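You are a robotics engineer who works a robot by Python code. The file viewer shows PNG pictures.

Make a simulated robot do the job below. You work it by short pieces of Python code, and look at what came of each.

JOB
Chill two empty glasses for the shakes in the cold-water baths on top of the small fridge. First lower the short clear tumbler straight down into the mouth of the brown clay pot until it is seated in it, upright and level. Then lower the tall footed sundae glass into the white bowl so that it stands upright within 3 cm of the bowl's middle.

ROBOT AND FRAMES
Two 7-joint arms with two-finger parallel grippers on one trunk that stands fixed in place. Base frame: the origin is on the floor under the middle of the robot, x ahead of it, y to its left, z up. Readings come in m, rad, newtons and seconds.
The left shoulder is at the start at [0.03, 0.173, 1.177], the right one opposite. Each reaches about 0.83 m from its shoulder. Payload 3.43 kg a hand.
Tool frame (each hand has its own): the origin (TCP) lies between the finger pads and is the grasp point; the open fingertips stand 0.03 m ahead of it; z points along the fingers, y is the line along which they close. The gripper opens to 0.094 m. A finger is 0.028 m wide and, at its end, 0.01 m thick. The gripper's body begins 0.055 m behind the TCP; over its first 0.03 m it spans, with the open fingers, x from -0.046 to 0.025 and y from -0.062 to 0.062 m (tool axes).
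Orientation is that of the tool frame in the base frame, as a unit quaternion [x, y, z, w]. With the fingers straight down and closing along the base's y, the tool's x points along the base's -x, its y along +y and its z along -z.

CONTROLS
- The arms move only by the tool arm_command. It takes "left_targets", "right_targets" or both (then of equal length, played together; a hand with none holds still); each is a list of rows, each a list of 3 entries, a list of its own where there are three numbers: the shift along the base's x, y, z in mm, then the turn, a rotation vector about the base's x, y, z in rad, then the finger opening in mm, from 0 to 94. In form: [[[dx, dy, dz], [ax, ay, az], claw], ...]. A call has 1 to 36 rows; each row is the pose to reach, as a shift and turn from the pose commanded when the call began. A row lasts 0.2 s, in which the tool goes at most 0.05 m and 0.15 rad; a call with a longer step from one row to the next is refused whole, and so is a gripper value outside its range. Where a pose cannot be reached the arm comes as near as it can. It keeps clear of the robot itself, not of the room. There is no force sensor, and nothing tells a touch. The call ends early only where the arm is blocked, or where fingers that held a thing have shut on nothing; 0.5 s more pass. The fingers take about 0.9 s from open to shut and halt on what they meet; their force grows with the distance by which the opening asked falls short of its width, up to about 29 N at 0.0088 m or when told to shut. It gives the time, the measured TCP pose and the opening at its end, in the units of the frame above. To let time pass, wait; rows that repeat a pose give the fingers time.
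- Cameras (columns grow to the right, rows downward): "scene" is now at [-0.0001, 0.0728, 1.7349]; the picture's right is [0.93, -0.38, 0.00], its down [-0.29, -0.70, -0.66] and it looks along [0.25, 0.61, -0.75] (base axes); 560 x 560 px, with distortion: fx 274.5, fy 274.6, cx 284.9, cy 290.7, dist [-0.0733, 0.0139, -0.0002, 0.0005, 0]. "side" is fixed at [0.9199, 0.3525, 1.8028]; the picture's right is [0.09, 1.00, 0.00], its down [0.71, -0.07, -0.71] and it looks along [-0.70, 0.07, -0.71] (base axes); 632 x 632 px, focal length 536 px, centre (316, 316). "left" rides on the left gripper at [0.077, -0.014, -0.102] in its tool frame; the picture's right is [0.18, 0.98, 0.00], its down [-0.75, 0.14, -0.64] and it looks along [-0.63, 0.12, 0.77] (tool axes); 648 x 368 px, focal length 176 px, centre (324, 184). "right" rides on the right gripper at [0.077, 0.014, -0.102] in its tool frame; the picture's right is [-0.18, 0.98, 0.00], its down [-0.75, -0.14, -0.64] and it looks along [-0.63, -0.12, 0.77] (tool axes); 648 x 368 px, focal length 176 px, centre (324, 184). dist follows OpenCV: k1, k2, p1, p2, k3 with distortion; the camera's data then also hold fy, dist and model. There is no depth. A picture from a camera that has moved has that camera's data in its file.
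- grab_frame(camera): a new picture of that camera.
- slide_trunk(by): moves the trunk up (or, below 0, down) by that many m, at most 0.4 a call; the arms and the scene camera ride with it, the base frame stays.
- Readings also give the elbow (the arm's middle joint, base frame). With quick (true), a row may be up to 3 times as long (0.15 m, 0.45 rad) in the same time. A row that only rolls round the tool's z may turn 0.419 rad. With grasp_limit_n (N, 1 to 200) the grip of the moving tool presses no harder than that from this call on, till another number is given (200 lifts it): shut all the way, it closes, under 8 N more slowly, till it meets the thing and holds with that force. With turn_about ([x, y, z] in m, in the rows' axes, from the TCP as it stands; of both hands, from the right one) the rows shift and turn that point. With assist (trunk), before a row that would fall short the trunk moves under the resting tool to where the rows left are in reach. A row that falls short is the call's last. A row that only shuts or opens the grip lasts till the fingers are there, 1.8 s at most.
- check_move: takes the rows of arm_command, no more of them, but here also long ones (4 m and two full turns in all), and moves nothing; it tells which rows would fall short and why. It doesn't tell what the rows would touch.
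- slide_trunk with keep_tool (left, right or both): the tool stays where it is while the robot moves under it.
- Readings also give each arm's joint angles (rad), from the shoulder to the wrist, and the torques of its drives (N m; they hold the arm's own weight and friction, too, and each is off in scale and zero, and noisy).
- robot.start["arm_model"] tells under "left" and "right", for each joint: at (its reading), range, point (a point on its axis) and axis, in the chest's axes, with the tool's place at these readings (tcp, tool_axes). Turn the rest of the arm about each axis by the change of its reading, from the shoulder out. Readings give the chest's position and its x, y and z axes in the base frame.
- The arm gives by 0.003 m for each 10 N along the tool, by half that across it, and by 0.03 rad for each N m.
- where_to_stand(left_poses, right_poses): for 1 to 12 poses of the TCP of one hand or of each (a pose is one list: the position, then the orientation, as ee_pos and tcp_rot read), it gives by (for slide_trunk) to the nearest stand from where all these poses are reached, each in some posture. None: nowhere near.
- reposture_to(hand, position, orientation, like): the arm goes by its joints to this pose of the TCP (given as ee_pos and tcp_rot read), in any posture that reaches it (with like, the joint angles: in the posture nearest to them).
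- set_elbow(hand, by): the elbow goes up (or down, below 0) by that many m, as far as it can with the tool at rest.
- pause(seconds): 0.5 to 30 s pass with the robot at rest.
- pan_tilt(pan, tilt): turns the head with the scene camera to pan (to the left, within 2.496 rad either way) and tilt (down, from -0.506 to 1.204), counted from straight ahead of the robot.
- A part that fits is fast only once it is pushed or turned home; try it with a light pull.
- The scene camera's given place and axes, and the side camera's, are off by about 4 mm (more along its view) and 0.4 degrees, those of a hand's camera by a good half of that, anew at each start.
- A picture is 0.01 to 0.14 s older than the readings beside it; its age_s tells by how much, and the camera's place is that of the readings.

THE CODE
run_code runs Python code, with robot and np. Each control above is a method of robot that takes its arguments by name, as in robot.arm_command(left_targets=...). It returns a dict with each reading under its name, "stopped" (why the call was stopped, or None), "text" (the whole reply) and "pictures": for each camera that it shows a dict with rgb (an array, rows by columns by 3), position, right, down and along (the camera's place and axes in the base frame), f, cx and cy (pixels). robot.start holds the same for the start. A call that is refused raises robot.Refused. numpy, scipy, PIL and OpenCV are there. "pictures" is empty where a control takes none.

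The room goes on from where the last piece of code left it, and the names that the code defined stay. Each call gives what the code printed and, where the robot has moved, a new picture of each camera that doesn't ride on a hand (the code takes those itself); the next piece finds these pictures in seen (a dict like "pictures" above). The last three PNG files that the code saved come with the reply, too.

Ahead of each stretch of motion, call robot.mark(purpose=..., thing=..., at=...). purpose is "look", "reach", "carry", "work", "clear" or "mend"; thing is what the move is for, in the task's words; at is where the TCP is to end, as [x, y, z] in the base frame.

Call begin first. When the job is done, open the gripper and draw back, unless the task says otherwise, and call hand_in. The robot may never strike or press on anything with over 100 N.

Request:
begin()

```text
The code runs in /workdir/runs/start0.
clock: 0.0
left_ee_pos: [0.3134, 0.4698, 1.2628]
left_tcp_rot: [0.0, 1.0, 0.0, 0.001]
left_finger_gap: 0.0938
left_joint angles: [0.522, 0.01, -0.04, 1.506, -0.297, 1.44, -0.55]
left_joint torques: [-2.28, -10.54, 1.59, -7.61, 0.04, -0.24, -0.13]
left_elbow: [0.0617, 0.3034, 1.4688]
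right_ee_pos: [0.4274, 0.0415, 1.1996]
right_tcp_rot: [0.0, 1.0, 0.0, 0.001]
right_finger_gap: 0.0942
right_joint angles: [-0.644, 0.585, -0.045, 1.482, -0.272, 1.29, 0.709]
right_joint torques: [-3.98, -12.69, 1.74, -5.9, 0.02, -0.07, 0.05]
right_elbow: [0.1977, -0.142, 1.4563]
trunk travel left (down, up): [-0.294, 0.116]
chest position: [-0.0001, -0.0004, 1.1772]
chest axes: [[1.0, 0.0002, 0.0], [-0.0002, 1.0, 0.0], [0.0, 0.0, 1.0]]
head pan, tilt: [1.182, 0.855]
at 0 s; pictures: scene, side
```

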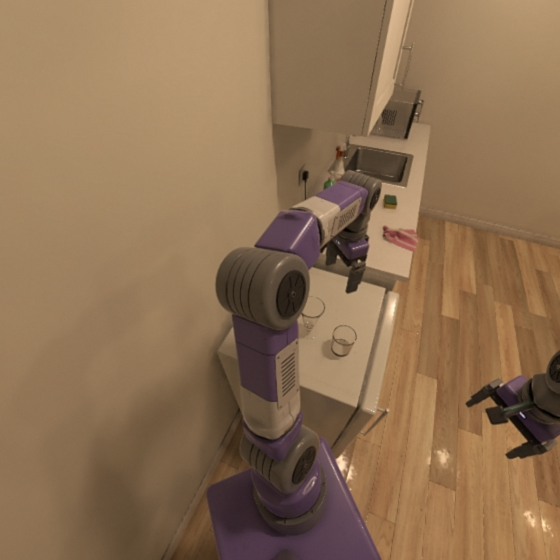

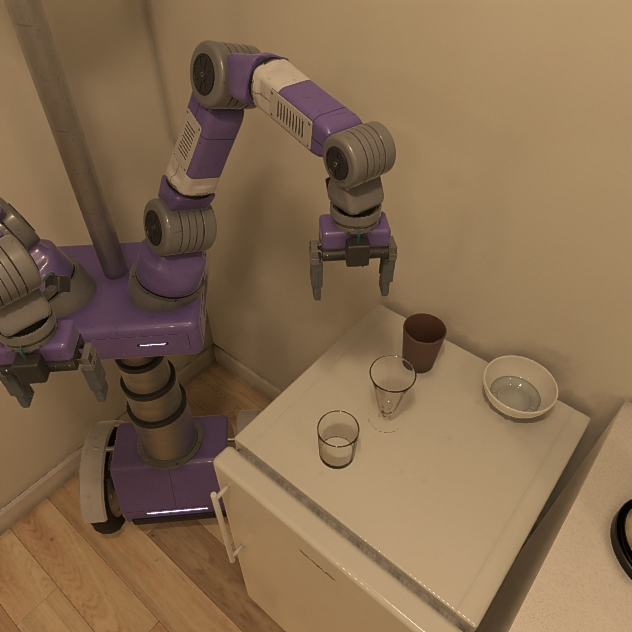

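```python
from PIL import Image
import cv2
print(robot.start.keys())
print(robot.start['arm_model'])
P={}
for c in ['scene','side','left','right']:
    r=robot.grab_frame(camera=c)
    P[c]=r['pictures'][c]
    print(c,{k:v for k,v in P[c].items() if k!='rgb'})
def crop(p,box,s,name):
    im=Image.fromarray(p['rgb'] if isinstance(p,dict) else p).crop(box)
    im=im.resize((im.width*s,im.height*s),Image.BICUBIC); im.save(name)
crop(P['side'],(300,290,580,490),5,'a.png')
crop(P['scene'],(270,270,400,400),8,'b.png')
crop(P['left'],(0,0,648,368),2,'c.png')
```

```text
dict_keys(['stopped', 'text', 'clock', 'left_ee_pos', 'left_tcp_rot', 'left_finger_gap', 'left_joint angles', 'left_joint torques', 'left_elbow', 'right_ee_pos', 'right_tcp_rot', 'right_finger_gap', 'right_joint angles', 'right_joint torques', 'right_elbow', 'trunk travel left (down, up)', 'chest position', 'chest axes', 'head pan, tilt', 'pictures', 'arm_model'])
{'left': {'at': [0.52133, 0.01012, -0.04067, 1.50622, -0.29653, 1.43902, -0.55013], 'range': [[-2.25147, 2.25147], [-1.46608, 2.05949], [-2.56563, 2.56563], [0.03491, 2.56563], [-2.86234, 2.86234], [-2.00713, 2.00713], [-3.00197, 3.00197]], 'point': [[0.03, 0.1192, -0.1485], [0.03, 0.1734, 0.0], [0.0309, 0.2071, 0.0907], [0.0629, 0.3032, 0.2955], [0.1417, 0.3637, 0.3166], [0.3127, 0.4686, 0.29], [0.3127, 0.4686, 0.22]], 'axis': [[0.0, 0.3429, 0.9394], [-0.498, 0.8146, -0.2974], [-0.0088, -0.3476, -0.9376], [-0.5329, 0.795, -0.2898], [-0.8449, -0.5185, 0.1313], [-0.523, 0.8523, 0.0], [0.0, 0.0, 1.0]], 'slides': [False, False, False, False, False, False, False], 'tcp': [0.3127, 0.4686, 0.085], 'tool_axes': [[-1.0, -0.0002, 0.0], [-0.0002, 1.0, 0.0], [0.0, 0.0, -1.0]]}, 'right': {'at': [-0.64455, 0.58416, -0.04538, 1.48126, -0.27175, 1.2905, 0.70773], 'range':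 [[-2.25147, 2.25147], [-1.46608, 2.05949], [-2.56563, 2.56563], [0.03491, 2.56563], [-2.86234, 2.86234], [-2.00713, 2.00713], [-3.00197, 3.00197]], 'point': [[0.03, -0.1192, -0.1485], [0.03, -0.1734, 0.0], [0.0726, -0.171, 0.0868], [0.1967, -0.1431, 0.2766], [0.2796, -0.0847, 0.2831], [0.4274, 0.0418, 0.2271], [0.4274, 0.0418, 0.1571]], 'axis': [[0.0, 0.3429, -0.9394], [-0.6009, 0.7509, 0.2741], [0.4408, 0.0252, 0.8973], [-0.5701, 0.78, 0.2581], [0.73, 0.625, -0.2765], [-0.6504, 0.7596, 0.0001], [0.0, 0.0002, -1.0]], 'slides': [False, False, False, False, False, False, False], 'tcp': [0.4274, 0.0418, 0.0221], 'tool_axes': [[-1.0, -0.0002, 0.0], [-0.0002, 1.0, 0.0002], [0.0, 0.0002, -1.0]]}}
scene {'position': array([-1.0000e-04,  7.2800e-02,  1.7349e+00]), 'right': array([ 0.9253, -0.3792,  0.    ]), 'down': array([-0.2861, -0.6982, -0.6562]), 'along': array([ 0.2488,  0.6072, -0.7546]), 'f': 274.5, 'cx': 284.9, 'cy': 290.7, 'fy': 274.6, 'dist': array([-0.0733,  0.0139, -0.0002,  0.0005,  0.    ]), 'model': 'radial', 'age_s': 0.044}
side {'position': array([0.9199, 0.3525, 1.8028]), 'right': array([0.0945, 0.9955, 0.    ]), 'down': array([ 0.7057, -0.067 , -0.7054]), 'along': array([-0.7022,  0.0666, -0.7089]), 'f': 535.8, 'cx': 316.0, 'cy': 316.0, 'age_s': 0.017}
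left {'position': array([0.2359, 0.4538, 1.364 ]), 'right': array([-0.1844,  0.9828, -0.0012]), 'down': array([0.7536, 0.1422, 0.6417]), 'along': array([ 0.6309,  0.1175, -0.7669]), 'f': 175.5, 'cx': 324.0, 'cy': 184.0, 'age_s': 0.017}
right {'position': array([0.3512, 0.0571, 1.3022]), 'right': array([1.836e-01, 9.830e-01, 2.000e-04]), 'down': array([ 0.7538, -0.1409,  0.6419]), 'along': array([ 0.631 , -0.1177, -0.7668]), 'f': 175.5, 'cx': 324.0, 'cy': 184.0, 'age_s': 0.022}
at 0 s; pictures: a.png, b.png, c.png
```

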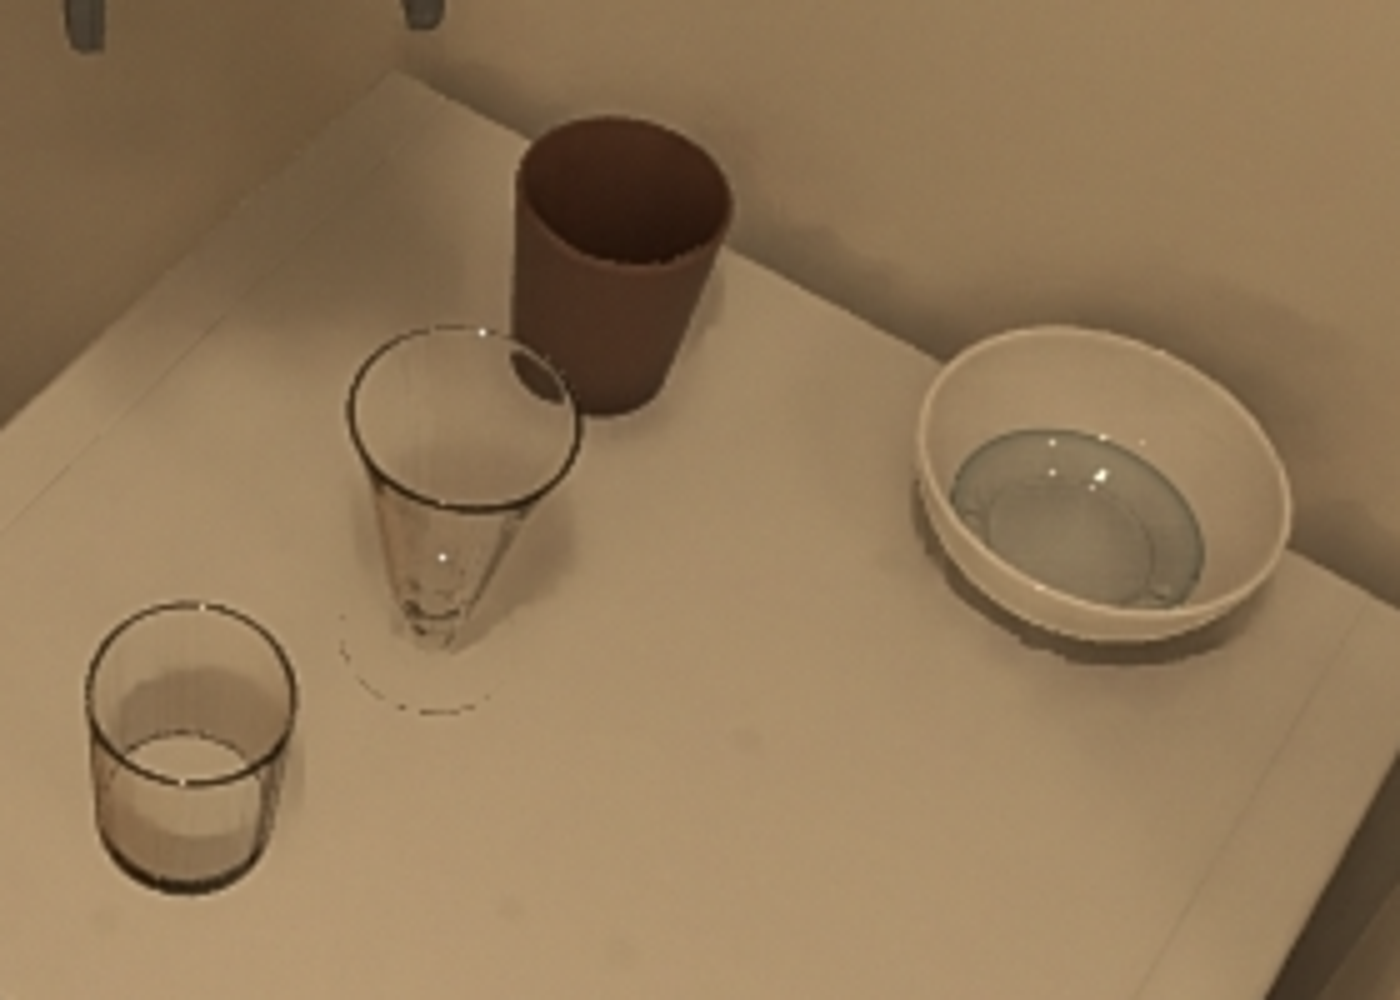

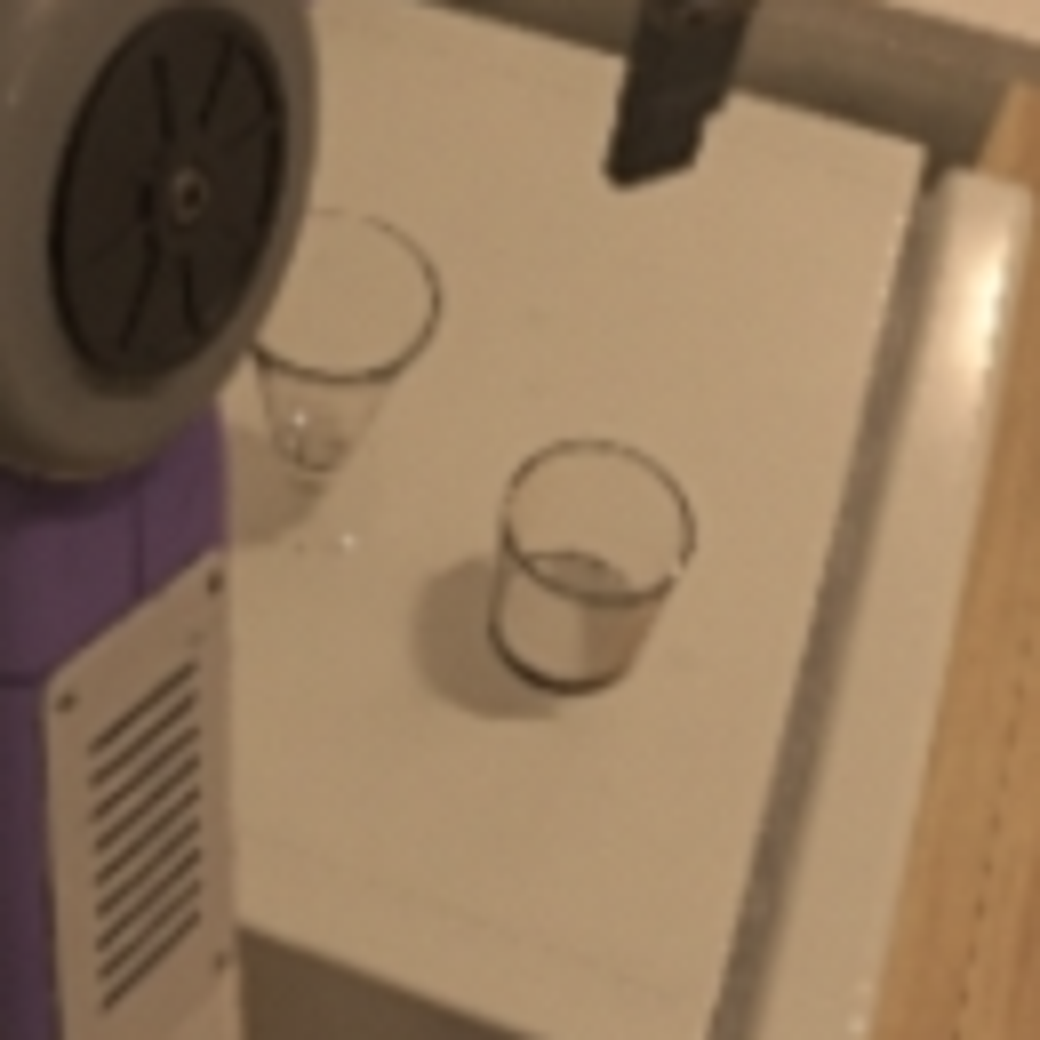

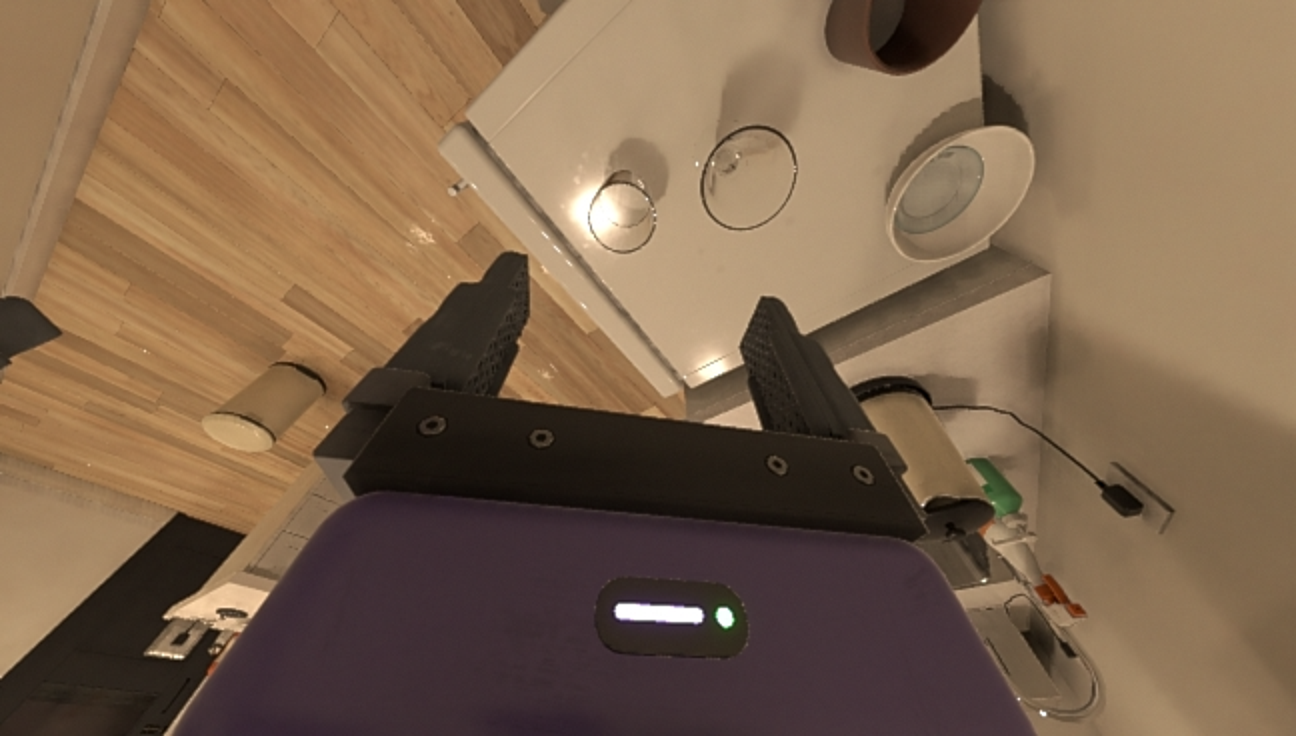

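```python
def ray(p,u,v):
    if 'dist' in p:
        K=np.array([[p['f'],0,p['cx']],[0,p['fy'],p['cy']],[0,0,1]])
        x,y=cv2.undistortPoints(np.array([[[u,v]]],float),K,np.array(p['dist']))[0,0]
    else:
        x=(u-p['cx'])/p['f'];y=(v-p['cy'])/p['f']
    d=x*np.array(p['right'])+y*np.array(p['down'])+np.array(p['along'])
    return np.array(p['position']),d/np.linalg.norm(d)
def proj(p,X):
    X=np.atleast_2d(X)-np.array(p['position'])
    c=np.stack([X@np.array(p['right']),X@np.array(p['down']),X@np.array(p['along'])],1)
    if 'dist' in p:
        K=np.array([[p['f'],0,p['cx']],[0,p['fy'],p['cy']],[0,0,1]])
        return cv2.projectPoints(c,np.zeros(3),np.zeros(3),K,np.array(p['dist']))[0][:,0]
    return c[:,:2]/c[:,2:]*p['f']+np.array([p['cx'],p['cy']])
def tri(obs):
    A=np.zeros((3,3));b=np.zeros(3);R=[]
    for p,u,v in obs:
        o,d=ray(p,u,v);M=np.eye(3)-np.outer(d,d);A+=M;b+=M@o;R.append((o,M))
    X=np.linalg.solve(A,b)
    return X,[np.linalg.norm(M@(X-o)) for o,M in R]
def onz(p,u,v,z):
    o,d=ray(p,u,v);return o+d*(z-o[2])/d[2]
np.set_printoptions(precision=4,suppress=True)
S,C,L=P['side'],P['scene'],P['left']
print('tumbler rim',tri([(S,300+192/5,290+695/5),(C,270+598/8,270+521/8),(L,622/2,216/2)]))
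print('sundae rim',tri([(S,300+465/5,290+418/5),(L,749/2,177/2)]))
print('bowl rim',tri([(S,300+1105/5,290+470/5),(L,960/2,192/2)]))
print('corner', tri([(S,236,440),(L,467/2,115/2),(C,357,406)]))
print('corner', tri([(S,590,417),(L,990/2,240/2)]))
print('corner', tri([(S,478,625),(L,690/2,386/2),(C,270+925/8,270+147/8)]))
crop(L,(280,0,540,140),6,'c.png')
crop(S,(390,300,460,385),14,'a.png')
crop(P['right'],(0,0,648,368),2,'b.png')
```

```text
tumbler rim (array([0.3681, 0.4476, 0.9439]), [np.float64(0.001531116536611916), np.float64(0.003677949585998283), np.float64(0.004116906615596716)])
sundae rim (array([0.291 , 0.5601, 0.9973]), [np.float64(0.00021917151751501033), np.float64(0.00021917151751498623)])
bowl rim (array([0.273 , 0.844 , 0.9048]), [np.float64(0.00206731819092996), np.float64(0.0020673181909297966)])
corner (array([0.3157, 0.2481, 0.852 ]), [np.float64(0.002248982218101049), np.float64(0.003691735470683052), np.float64(0.003127489842731887)])
corner (array([0.3273, 0.992 , 0.8413]), [np.float64(0.003219809723834981), np.float64(0.003219809723834769)])
corner (array([0.6936, 0.628 , 0.8527]), [np.float64(0.004454035772278127), np.float64(0.006568549790223451), np.float64(0.004560798564601883)])
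at 0 s; pictures: c.png, a.png, b.png
```

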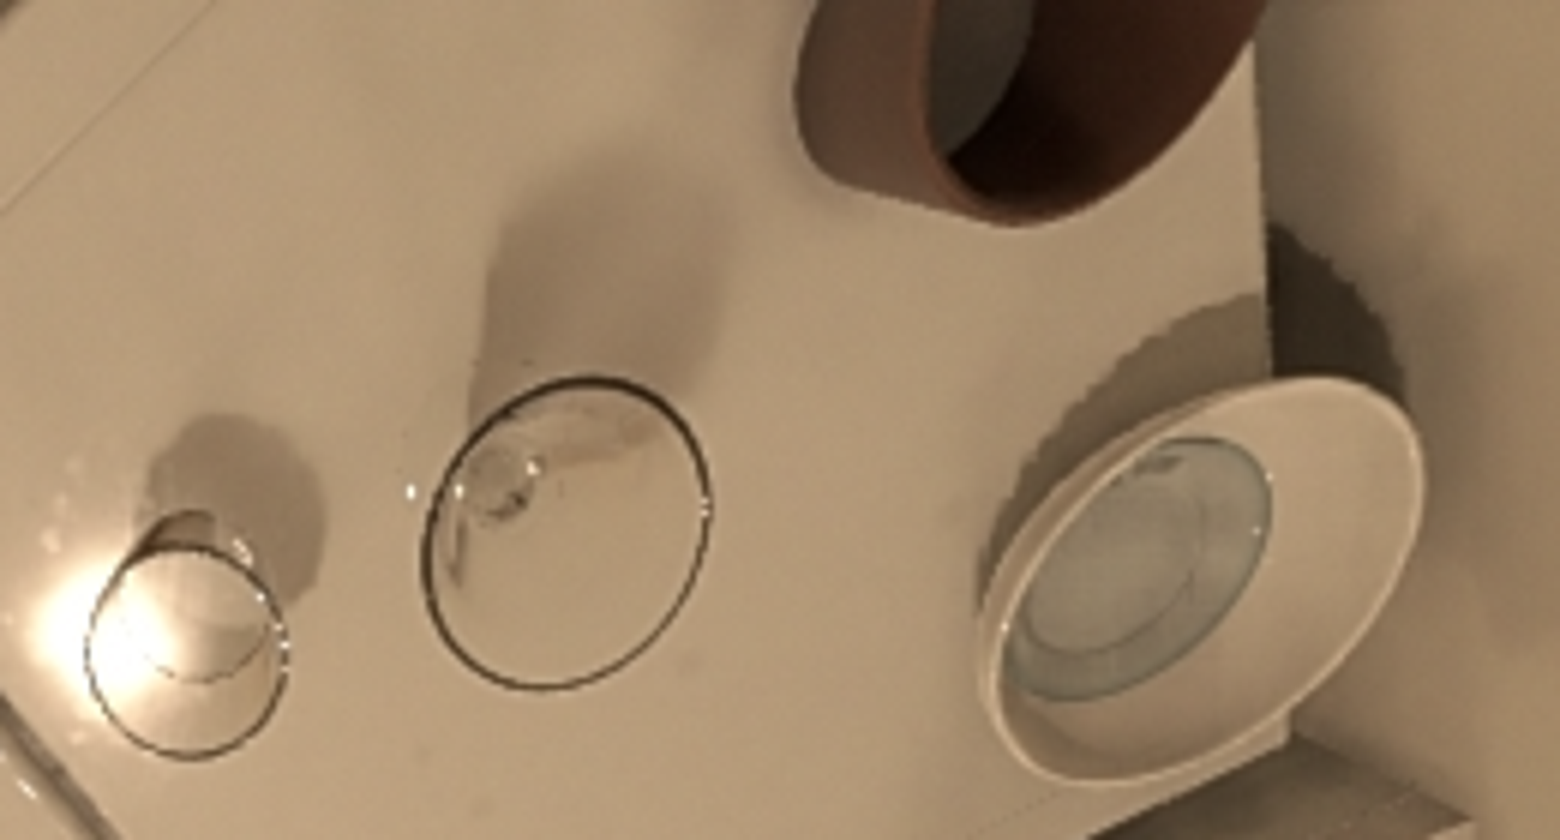

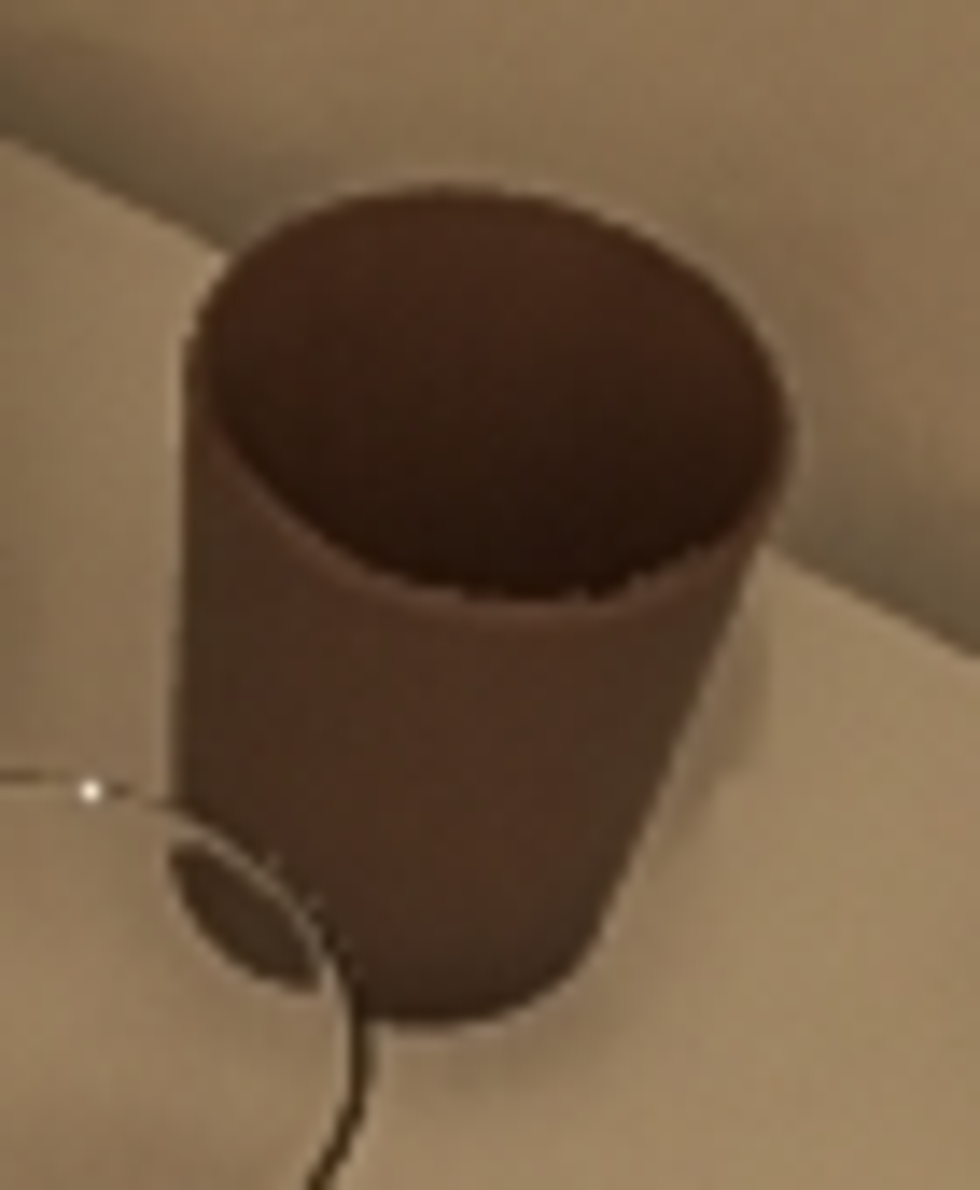

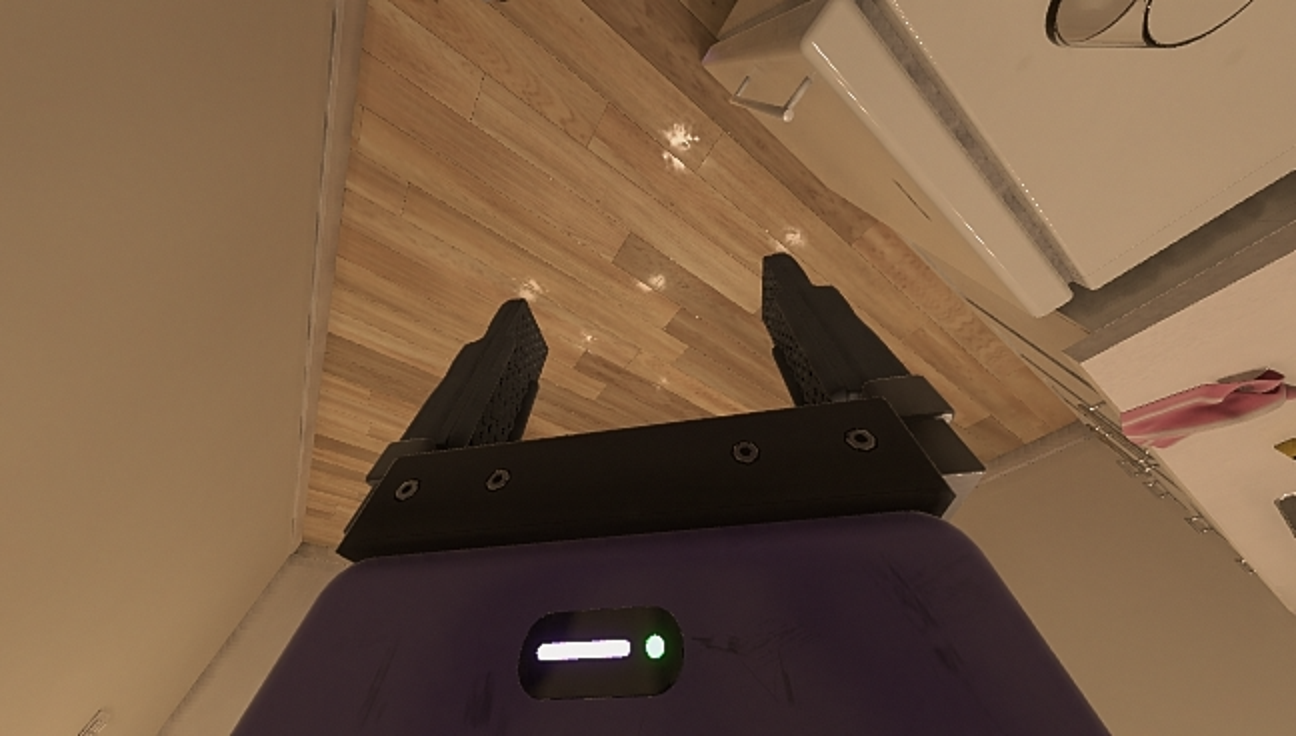

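```python
from scipy.optimize import least_squares
from scipy.ndimage import map_coordinates
def circ(c,n=360):
    t=np.linspace(0,2*np.pi,n,endpoint=False)
    return np.stack([c[0]+c[3]*np.cos(t),c[1]+c[3]*np.sin(t),np.full(n,c[2])],1)
def cres(c,obs):
    out=[]
    for p,pts in obs:
        q=proj(p,circ(c,720))
        tg=np.roll(q,-1,0)-np.roll(q,1,0);tg/=np.linalg.norm(tg,axis=1)[:,None]
        for a in pts:
            i=np.argmin(((q-a)**2).sum(1));d=a-q[i]
            out.append(d[0]*tg[i,1]-d[1]*tg[i,0])
    return np.array(out)
def fitc(obs,c0,fix={}):
    c0=np.array(c0,float)
    for k,v in fix.items(): c0[k]=v
    fr=[i for i in range(4) if i not in fix]
    def f(x):
        c=c0.copy();c[fr]=x;return cres(c,obs)
    r=least_squares(f,c0[fr],x_scale=0.001,diff_step=None,loss='soft_l1',f_scale=0.5)
    c=c0.copy();c[fr]=r.x
    return c,np.sqrt(np.mean(r.fun**2))
def pp(o,s,l): return np.array(l,float)/s+np.array(o)
def ridge(p,c,w=2.5,sign=-1,n=72,thr=6):
    g=p['rgb'].astype(float).mean(2)
    q=proj(p,circ(c,n));tg=np.roll(q,-1,0)-np.roll(q,1,0);tg/=np.linalg.norm(tg,axis=1)[:,None]
    out=[]
    s=np.arange(-w,w+.01,0.1)
    for a,t in zip(q,tg):
        nn=np.array([t[1],-t[0]]);xy=a+s[:,None]*nn
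        if xy.min()<1 or xy[:,0].max()>g.shape[1]-1 or xy[:,1].max()>g.shape[0]-1: continue
        v=sign*map_coordinates(g,[xy[:,1]-.5,xy[:,0]-.5],order=3)
        i=v.argmax()
        if 2<i<len(s)-3 and v[i]-max(v[0],v[-1])>thr: out.append(xy[i])
    return np.array(out)
def overlay(p,cs,box,s,name,pts=None):
    im=Image.fromarray(p['rgb']).crop(box);im=np.array(im.resize((im.width*s,im.height*s),Image.BICUBIC))
    for c in cs:
        for a in (proj(p,circ(c,90))-box[:2])*s: cv2.circle(im,(int(a[0]),int(a[1])),1,(0,255,0),-1)
    if pts is not None:
        for a in (np.array(pts)-box[:2])*s: cv2.circle(im,(int(a[0]),int(a[1])),2,(255,0,0),-1)
    Image.fromarray(im).save(name)
tS=pp((300,290),5,[(88,697),(192,603),(296,695),(190,783),(120,632),(270,632),(115,755),(268,757)])
tC=pp((270,270),8,[(503,515),(590,441),(692,530),(610,601),(530,570),(665,470)])
tL=pp((280,0),6,[(87,650),(180,548),(287,650),(190,757),(120,575),(255,585),(118,728),(262,722)])
sS=pp((300,290),5,[(350,408),(455,326),(580,425),(475,510),(380,475),(550,482),(385,347),(545,358)])
sL=pp((280,0),6,[(426,560),(590,380),(709,505),(545,689),(480,430),(675,415),(660,630),(455,650)])
sC=pp((270,270),8,[(437,298),(340,378),(260,352),(410,352),(410,240),(370,217)])
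pS=pp((390,300),14,[(188,370),(450,183),(797,430),(540,628),(250,240),(680,255),(740,550),(300,550)])
pL=pp((280,0),6,[(912,10),(908,100),(930,180),(1020,228),(1100,203),(1180,140),(1250,40)])
bS=pp((300,290),5,[(917,440),(1055,324),(1293,510),(1150,619),(960,355),(1210,378),(1250,590),(990,558)])
bL=pp((280,0),6,[(980,650),(1110,787),(1300,705),(1426,480),(1330,376),(1150,432),(1040,535),(1385,600)])
for nm,obs,c0 in [('tumb',[(S,tS),(C,tC),(L,tL)],[.368,.448,.944,.04]),('tumb SL',[(S,tS),(L,tL)],[.368,.448,.944,.04]),('sund',[(S,sS),(L,sL),(C,sC)],[.291,.56,.997,.045]),('sund SL',[(S,sS),(L,sL)],[.291,.56,.997,.045]),('pot',[(S,pS),(L,pL)],[.13,.67,.97,.045]),('bowl',[(S,bS),(L,bL)],[.273,.844,.905,.075])]:
    c,e=fitc(obs,c0);print(nm,c,e)
    for o in obs: print('    ',fitc([o],c,{2:c[2]}))
tbS=pp((300,290),5,[(100,840),(130,878),(185,895),(240,880),(268,840)])
tbC=pp((270,270),8,[(488,630),(510,672),(565,695),(610,682),(632,660)])
tbL=pp((280,0),6,[(160,520),(200,510)])
print(fitc([(S,tbS),(C,tbC)],[.368,.448,.85,.035]))
for z in [.845,.85,.855,.86]:
    print(z,'tb',fitc([(S,tbS)],[.368,.448,z,.035],{2:z}), fitc([(C,tbC)],[.368,.448,z,.035],{2:z}))
    print('  sf',fitc([(S,pp((300,290),5,[(343,620),(345,660),(370,693),(405,710),(440,713),(490,697)]))],[.291,.56,z,.035],{2:z}))
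    print('  pb',fitc([(S,pp((390,300),14,[(370,1022),(440,1030),(520,1010),(580,968),(600,930)]))],[.13,.67,z,.035],{2:z}))
```

```text
tumb [0.369  0.4476 0.9456 0.0388] 0.5715083464078613
     (array([0.3691, 0.447 , 0.9456, 0.0391]), np.float64(0.3718764403346093))
     (array([0.3715, 0.4502, 0.9456, 0.0396]), np.float64(0.10191223310666629))
     (array([0.3677, 0.4477, 0.9456, 0.038 ]), np.float64(0.2491405973252636))
tumb SL [0.3682 0.4474 0.9438 0.0387] 0.39169354644602916
     (array([0.3679, 0.4472, 0.9438, 0.0392]), np.float64(0.3718764443720756))
     (array([0.3682, 0.4477, 0.9438, 0.0382]), np.float64(0.24914059731187652))
sund [0.2949 0.5588 1.005  0.0432] 0.5030687712311182
     (array([0.2954, 0.5583, 1.005 , 0.0438]), np.float64(0.3009871732906327))
     (array([0.2942, 0.5586, 1.005 , 0.0428]), np.float64(0.08221534079037128))
     (array([0.2964, 0.5623, 1.005 , 0.0447]), np.float64(0.06455370669908515))
sund SL [0.2945 0.5588 1.0039 0.0432] 0.33412113106166436
     (array([0.2945, 0.5586, 1.0039, 0.0439]), np.float64(0.3009871732838356))
     (array([0.2944, 0.5589, 1.0039, 0.0429]), np.float64(0.08221534079927184))
pot [0.1506 0.6599 0.9655 0.0467] 0.46656365294419794
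     (array([0.15  , 0.6615, 0.9655, 0.0465]), np.float64(0.22208779061592077))
     (array([0.1511, 0.6594, 0.9655, 0.0464]), np.float64(0.2815078347783477))
bowl [0.2815 0.8354 0.9201 0.0749] 0.9367583922139842
     (array([0.28  , 0.838 , 0.9201, 0.075 ]), np.float64(0.2936244461391906))
     (array([0.283 , 0.8328, 0.9201, 0.0757]), np.float64(0.36956630184403244))
(array([0.3699, 0.4467, 0.8568, 0.034 ]), np.float64(0.47506721106653976))
0.845 tb (array([0.3621, 0.4473, 0.845 , 0.0353]), np.float64(0.11288352895273521)) (array([0.3741, 0.454 , 0.845 , 0.034 ]), np.float64(0.11214311357624651))
  sf (array([0.2888, 0.5601, 0.845 , 0.0365]), np.float64(0.15197708209951294))
  pb (array([0.1443, 0.6657, 0.845 , 0.0335]), np.float64(0.05938098483670399))
0.85 tb (array([0.365 , 0.4468, 0.85  , 0.0351]), np.float64(0.11288352895872482)) (array([0.372 , 0.4519, 0.85  , 0.0338]), np.float64(0.11214311361617908))
  sf (array([0.2921, 0.559 , 0.85  , 0.0363]), np.float64(0.15197708213013042))
  pb (array([0.1483, 0.6641, 0.85  , 0.0333]), np.float64(0.05938098483936614))
0.855 tb (array([0.3679, 0.4463, 0.855 , 0.0349]), np.float64(0.11288352896214045)) (array([0.3699, 0.4497, 0.855 , 0.0336]), np.float64(0.11214311335772102))
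  sf (array([0.2954, 0.5579, 0.855 , 0.0361]), np.float64(0.1519770821057911))
  pb (array([0.1524, 0.6624, 0.855 , 0.0331]), np.float64(0.05938098489530368))
0.86 tb (array([0.3709, 0.4458, 0.86  , 0.0348]), np.float64(0.11288352893664579)) (array([0.3678, 0.4476, 0.86  , 0.0334]), np.float64(0.11214311358305513))
  sf (array([0.2987, 0.5568, 0.86  , 0.0359]), np.float64(0.15197708200059107))
  pb (array([0.1564, 0.6608, 0.86  , 0.033 ]), np.float64(0.05938098484115484))
at 0 s; pictures: none, as the robot has not moved
```

```python
def avg(cam,n=8):
    ims=[]
    for i in range(n):
        p=robot.grab_frame(camera=cam)['pictures'][cam];ims.append(p['rgb'].astype(float))
    p=dict(p);p['flt']=np.mean(ims,0);p['rgb']=np.clip(p['flt']+.5,0,255).astype(np.uint8);return p
S=avg('side');L=avg('left');C=avg('scene');Rr=avg('right')
S0,L0,C0,R0=S,L,C,Rr
def crop2(p,box,s,name,lo=None,hi=None,gam=1):
    a=p['flt'][box[1]:box[3],box[0]:box[2]] if 'flt' in p else p['rgb'][box[1]:box[3],box[0]:box[2]].astype(float)
    a=cv2.resize(a,None,fx=s,fy=s,interpolation=cv2.INTER_CUBIC)
    lo=np.percentile(a,0.5) if lo is None else lo;hi=np.percentile(a,99.5) if hi is None else hi
    Image.fromarray((np.clip((a-lo)/(hi-lo),0,1)**gam*255).astype(np.uint8)).save(name)
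crop2(S,(308,402,368,476),14,'a.png')
crop2(L,(400,0,500,50),14,'b.png',gam=0.6)
crop2(Rr,(510,0,640,40),10,'c.png')
```

```text
at 0 s; pictures: a.png, b.png, c.png
```

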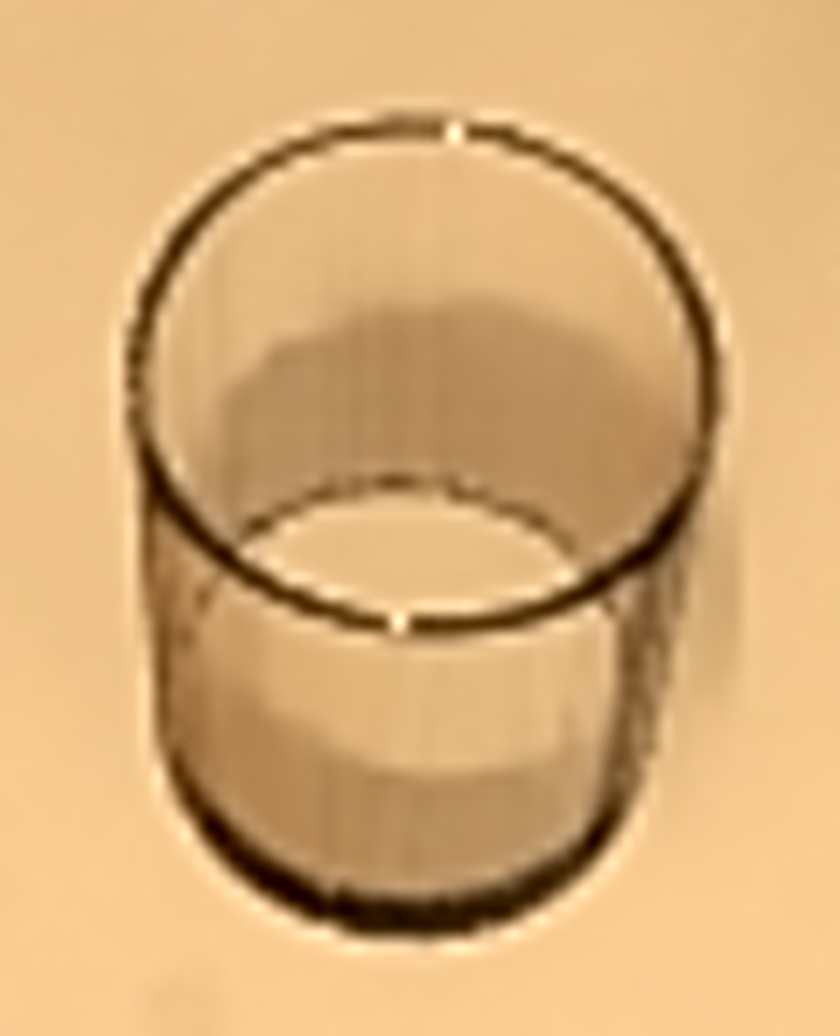

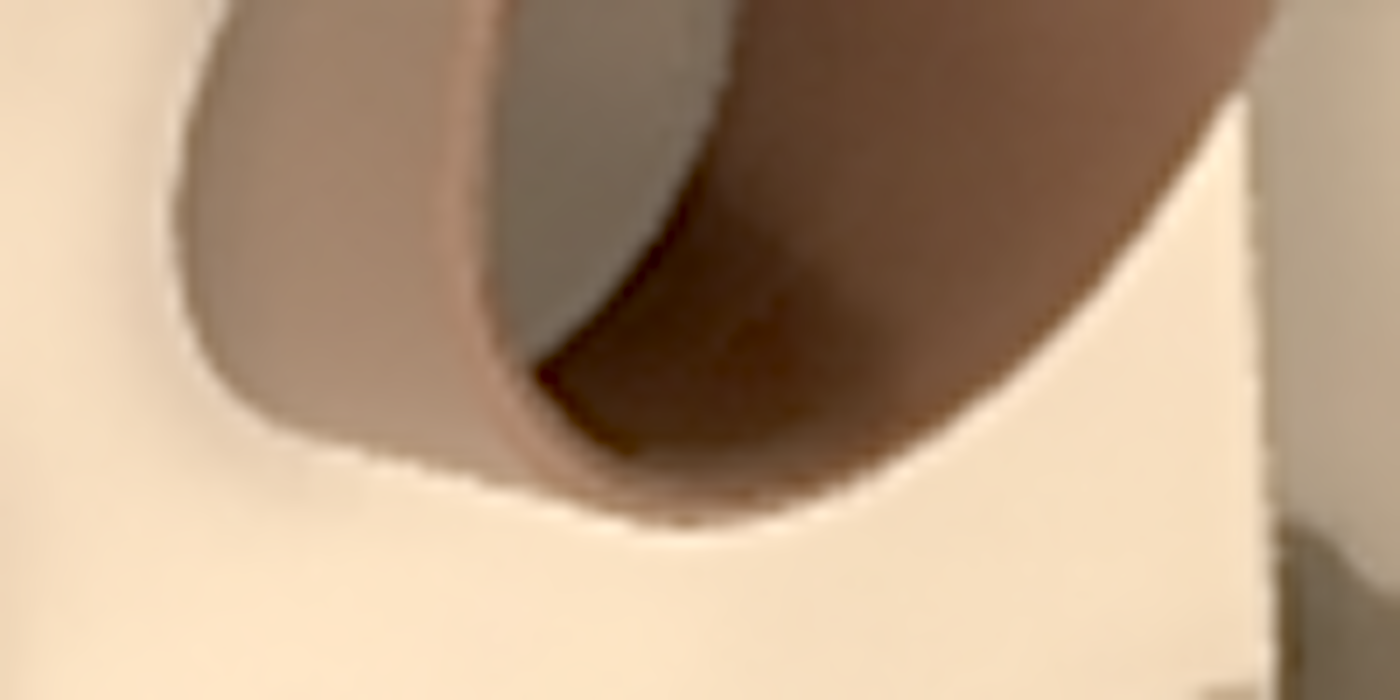

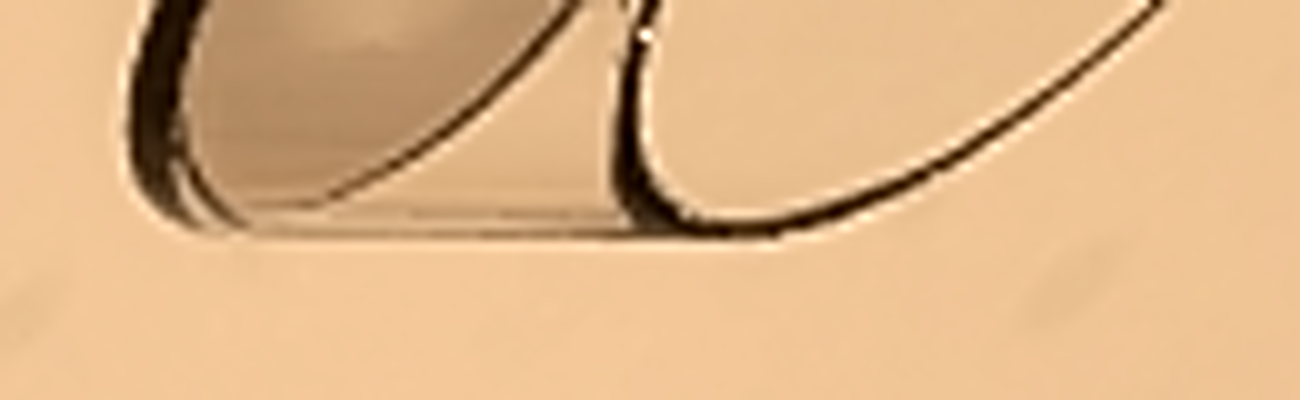

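```python
T=np.array([.3682,.4474,.9438,.0387]);SU=np.array([.2945,.5588,1.004,.0432])
for nm,c in [('T',T),('SU',SU)]:
    obs=[(S,ridge(S,c)),(L,ridge(L,c))]
    cc,e=fitc(obs,c);print(nm,cc,e,[len(o[1]) for o in obs])
    for o in obs: print('   ',fitc([o],cc,{2:cc[2]}))
rR=pp((510,0),10,[(645,10),(628,100),(628,170),(660,218),(740,230),(850,208),(950,160),(1060,90),(1160,5)])
print('right',fitc([(Rr,rR)],T,{2:.9438,3:.0385}))
print('L+R',fitc([(Rr,rR),(L,ridge(L,T))],T))
print('all',fitc([(Rr,np.repeat(rR,5,0)),(L,ridge(L,T)),(S,ridge(S,T))],T))
def prof(p,pts,ax):
    for u,v in pts:
        o,d=ray(p,u,v);t=((ax-o[:2])@d[:2])/(d[:2]@d[:2]);X=o+t*d
        print('   z %.4f r %.4f'%(X[2],np.linalg.norm(X[:2]-ax)))
print('tumbler');prof(S,pp((308,402),14,[(127,380),(141,520),(148,620),(157,720),(720,390),(693,520),(675,640),(657,750)]),np.array([.3679,.4472]))
print('pot');prof(S,pp((390,300),14,[(187,370),(184,500),(178,650),(172,780),(790,480),(748,590),(690,720),(640,840),(600,930)]),np.array([.150,.6615]))
wL=pp((400,0),14,[(740,10),(725,100),(690,185),(620,280),(540,355)])
print('water',fitc([(L,wL)],[.151,.66,.88,.033],{0:.1511,1:.6594}))
iL=pp((400,0),14,[(512,10),(497,130),(497,270),(535,375),(630,460)])
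oL=pp((400,0),14,[(1275,10),(1210,140),(1130,250),(1020,365),(900,455),(800,505),(700,528),(620,517)])
for z in [.96,.9655,.97]:
    c,e=fitc([(L,oL)],[.151,.66,z,.0465],{2:z,3:.0465*(1.8028-z)/(1.8028-.9655)});print(c,e,fitc([(L,iL)],c,{0:c[0],1:c[1],2:z}))
tb=pp((308,402),14,[(160,750),(200,835),(270,900),(340,930),(420,940),(510,920),(580,870),(635,800)])
print(fitc([(S,tb)],[.368,.447,.854,.035],{2:.854}))
rb=pp((510,0),10,[(150,5),(128,90),(132,160),(160,210),(200,233)])
print(fitc([(Rr,rb)],[.368,.447,.854,.035],{2:.854,3:.035}))
crop2(S,(360,345,425,440),12,'a.png')
crop2(S,(395,305,455,380),14,'b.png',lo=0,hi=120)
```

```text
T [0.3678 0.4471 0.9423 0.0387] 0.3436046641463562 [72, 69]
    (array([0.3677, 0.4468, 0.9423, 0.0389]), np.float64(0.2243801761508535))
    (array([0.3679, 0.4477, 0.9423, 0.0384]), np.float64(0.30685554849863267))
SU [0.2948 0.5591 1.0027 0.043 ] 0.40383956655553477 [60, 72]
    (array([0.2943, 0.559 , 1.0027, 0.0438]), np.float64(0.3617489954656791))
    (array([0.2947, 0.5593, 1.0027, 0.0427]), np.float64(0.09801198245092635))
right (array([0.3701, 0.4524, 0.9438, 0.0385]), np.float64(0.4046759661155566))
L+R (array([0.3671, 0.4479, 0.9462, 0.0382]), np.float64(0.6672744897025565))
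all (array([0.369 , 0.4479, 0.9466, 0.0384]), np.float64(0.8260664287719756))
tumbler
   z 0.9404 r 0.0402
   z 0.9056 r 0.0382
   z 0.8797 r 0.0371
   z 0.8529 r 0.0358
   z 0.9469 r 0.0390
   z 0.9144 r 0.0372
   z 0.8834 r 0.0364
   z 0.8538 r 0.0354
pot
   z 0.9603 r 0.0461
   z 0.9312 r 0.0432
   z 0.8961 r 0.0402
   z 0.8646 r 0.0375
   z 0.9635 r 0.0465
   z 0.9375 r 0.0445
   z 0.9053 r 0.0407
   z 0.8745 r 0.0376
   z 0.8505 r 0.0348
water (array([0.1511, 0.6594, 0.8771, 0.032 ]), np.float64(0.1904716819656018))
code3:11: RuntimeWarning: invalid value encountered in divide
  tg=np.roll(q,-1,0)-np.roll(q,1,0);tg/=np.linalg.norm(tg,axis=1)[:,None]
[0.1498 0.6617 0.96   0.0468] 0.12923764564965623 (array([0.1498, 0.6617, 0.96  , 0.0408]), np.float64(0.444814554020441))
[0.1507 0.6586 0.9655 0.0465] 0.12250040088710365 (array([0.1507, 0.6586, 0.9655, 0.0403]), np.float64(0.5584267942088394))
[0.1515 0.656  0.97   0.0463] 0.12298043579936628 (array([0.1515, 0.656 , 0.97  , 0.0398]), np.float64(0.6560576087513549))
(array([0.3673, 0.4465, 0.854 , 0.0348]), np.float64(0.1279234947678213))
(array([0.369 , 0.4528, 0.854 , 0.035 ]), np.float64(0.2308851930237144))
at 0 s; pictures: a.png, b.png
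```

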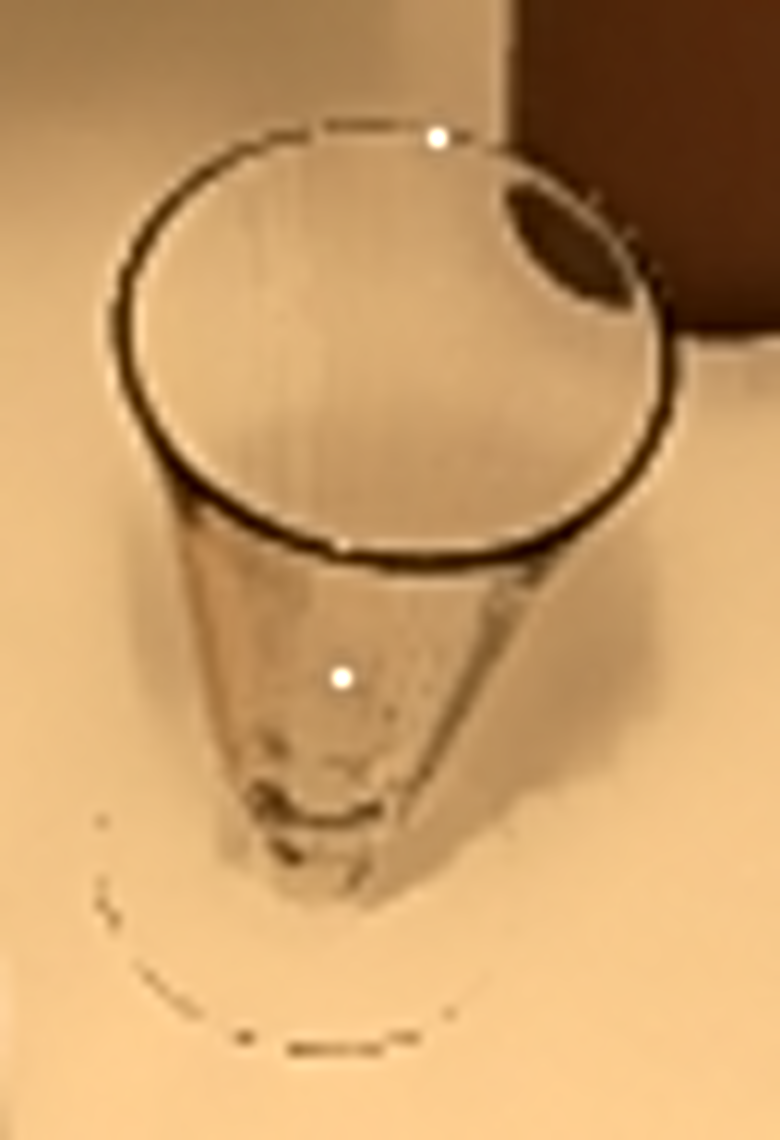

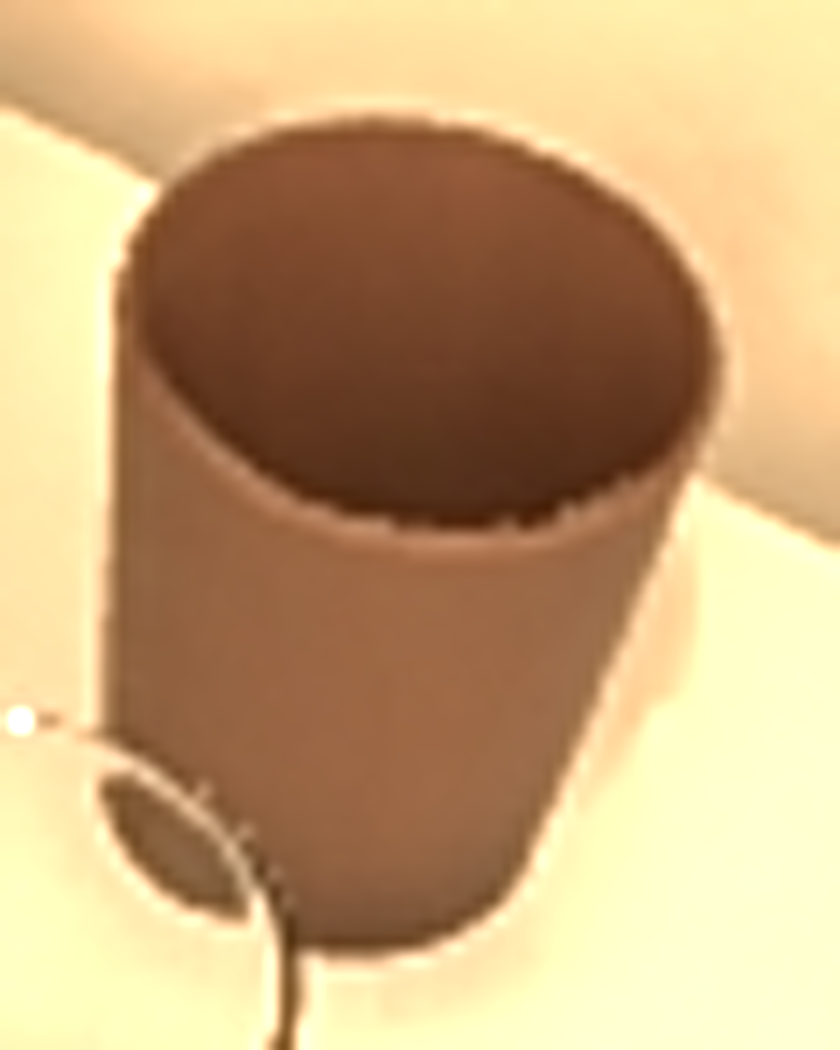

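```python
from scipy.spatial.transform import Rotation as Rot
from scipy.interpolate import CubicSpline, PchipInterpolator
a=onz(S,379,304,.853);b=onz(S,590,417,.853);print('back edge',a,b)
wc,e=tri([(S,627,402),(L,525,136)]);print('counter corner',wc,e)
dw=(b-a)/np.linalg.norm(b-a);nw=np.array([dw[1],-dw[0],0]);print(dw,nw,'gap',(a-wc)@nw)
def walld(X): return (np.array(X)-wc)@nw
print('pot',walld([.151,.66,1]),'bowl',walld([.2815,.835,1]))
o,d=ray(C,273,124);cab=o+d*((wc-o)@nw)/(d@nw);print('cabinet corner',cab,'along from bowl',(cab-np.array([.2815,.835,0]))@dw)
print('sundae');prof(S,pp((360,345),12,[(110,320),(680,350),(175,520),(200,640),(232,780),(545,580),(480,690),(410,810)]),np.array([.2943,.559]))
p0=np.array(robot.start['left_ee_pos'])
W=[([.368,.4475,1.01],0),([.368,.4475,.956],0),([.36,.4475,1.14],0),([.151,.66,1.1],.5),([.151,.66,1.0],.5),([.151,.66,1.1],.5),([.2947,.559,1.08],.5),([.2947,.559,1.0],.5),([.2947,.559,1.11],.5),([.2815,.835,1.11],.78),([.2815,.835,1.0],.78)]
r=robot.check_move(left_targets=[[list((np.array(p)-p0)*1000),[0,0,y],94] for p,y in W]);print(r)
```

```text
back edge [-0.0488  0.6062  0.853 ] [0.3323 0.9877 0.853 ]
counter corner [0.3391 1.0412 0.9061] [np.float64(0.002105919060068906), np.float64(0.0021059190600687906)]
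[ 0.7067  0.7075 -0.    ] [ 0.7075 -0.7067  0.    ] gap 0.03293930150345954
pot 0.13629752819650237 bowl 0.10495417730524648
cabinet corner [0.3602 1.0623 1.4122] along from bowl 0.2164648341087272
sundae
   z 0.9988 r 0.0451
   z 1.0155 r 0.0436
   z 0.9484 r 0.0308
   z 0.9164 r 0.0242
   z 0.8778 r 0.0155
   z 0.9501 r 0.0301
   z 0.9167 r 0.0231
   z 0.8787 r 0.0152
{'stopped': None, 'text': 'left hand would fall short: row 10, 11 (row 10: the arm is stretched; short by 0.111 m and 0.105 rad; no clear posture reaches the last pose from here; with assist the robot looks for a place from which the rows are in reach)', 'left hand would fall short': 'row 10, 11 (row 10: the arm is stretched; short by 0.111 m and 0.105 rad; no clear posture reaches the last pose from here; with assist the robot looks for a place from which the rows are in reach)', 'pictures': {}}
at 0 s; pictures: scene, side
```

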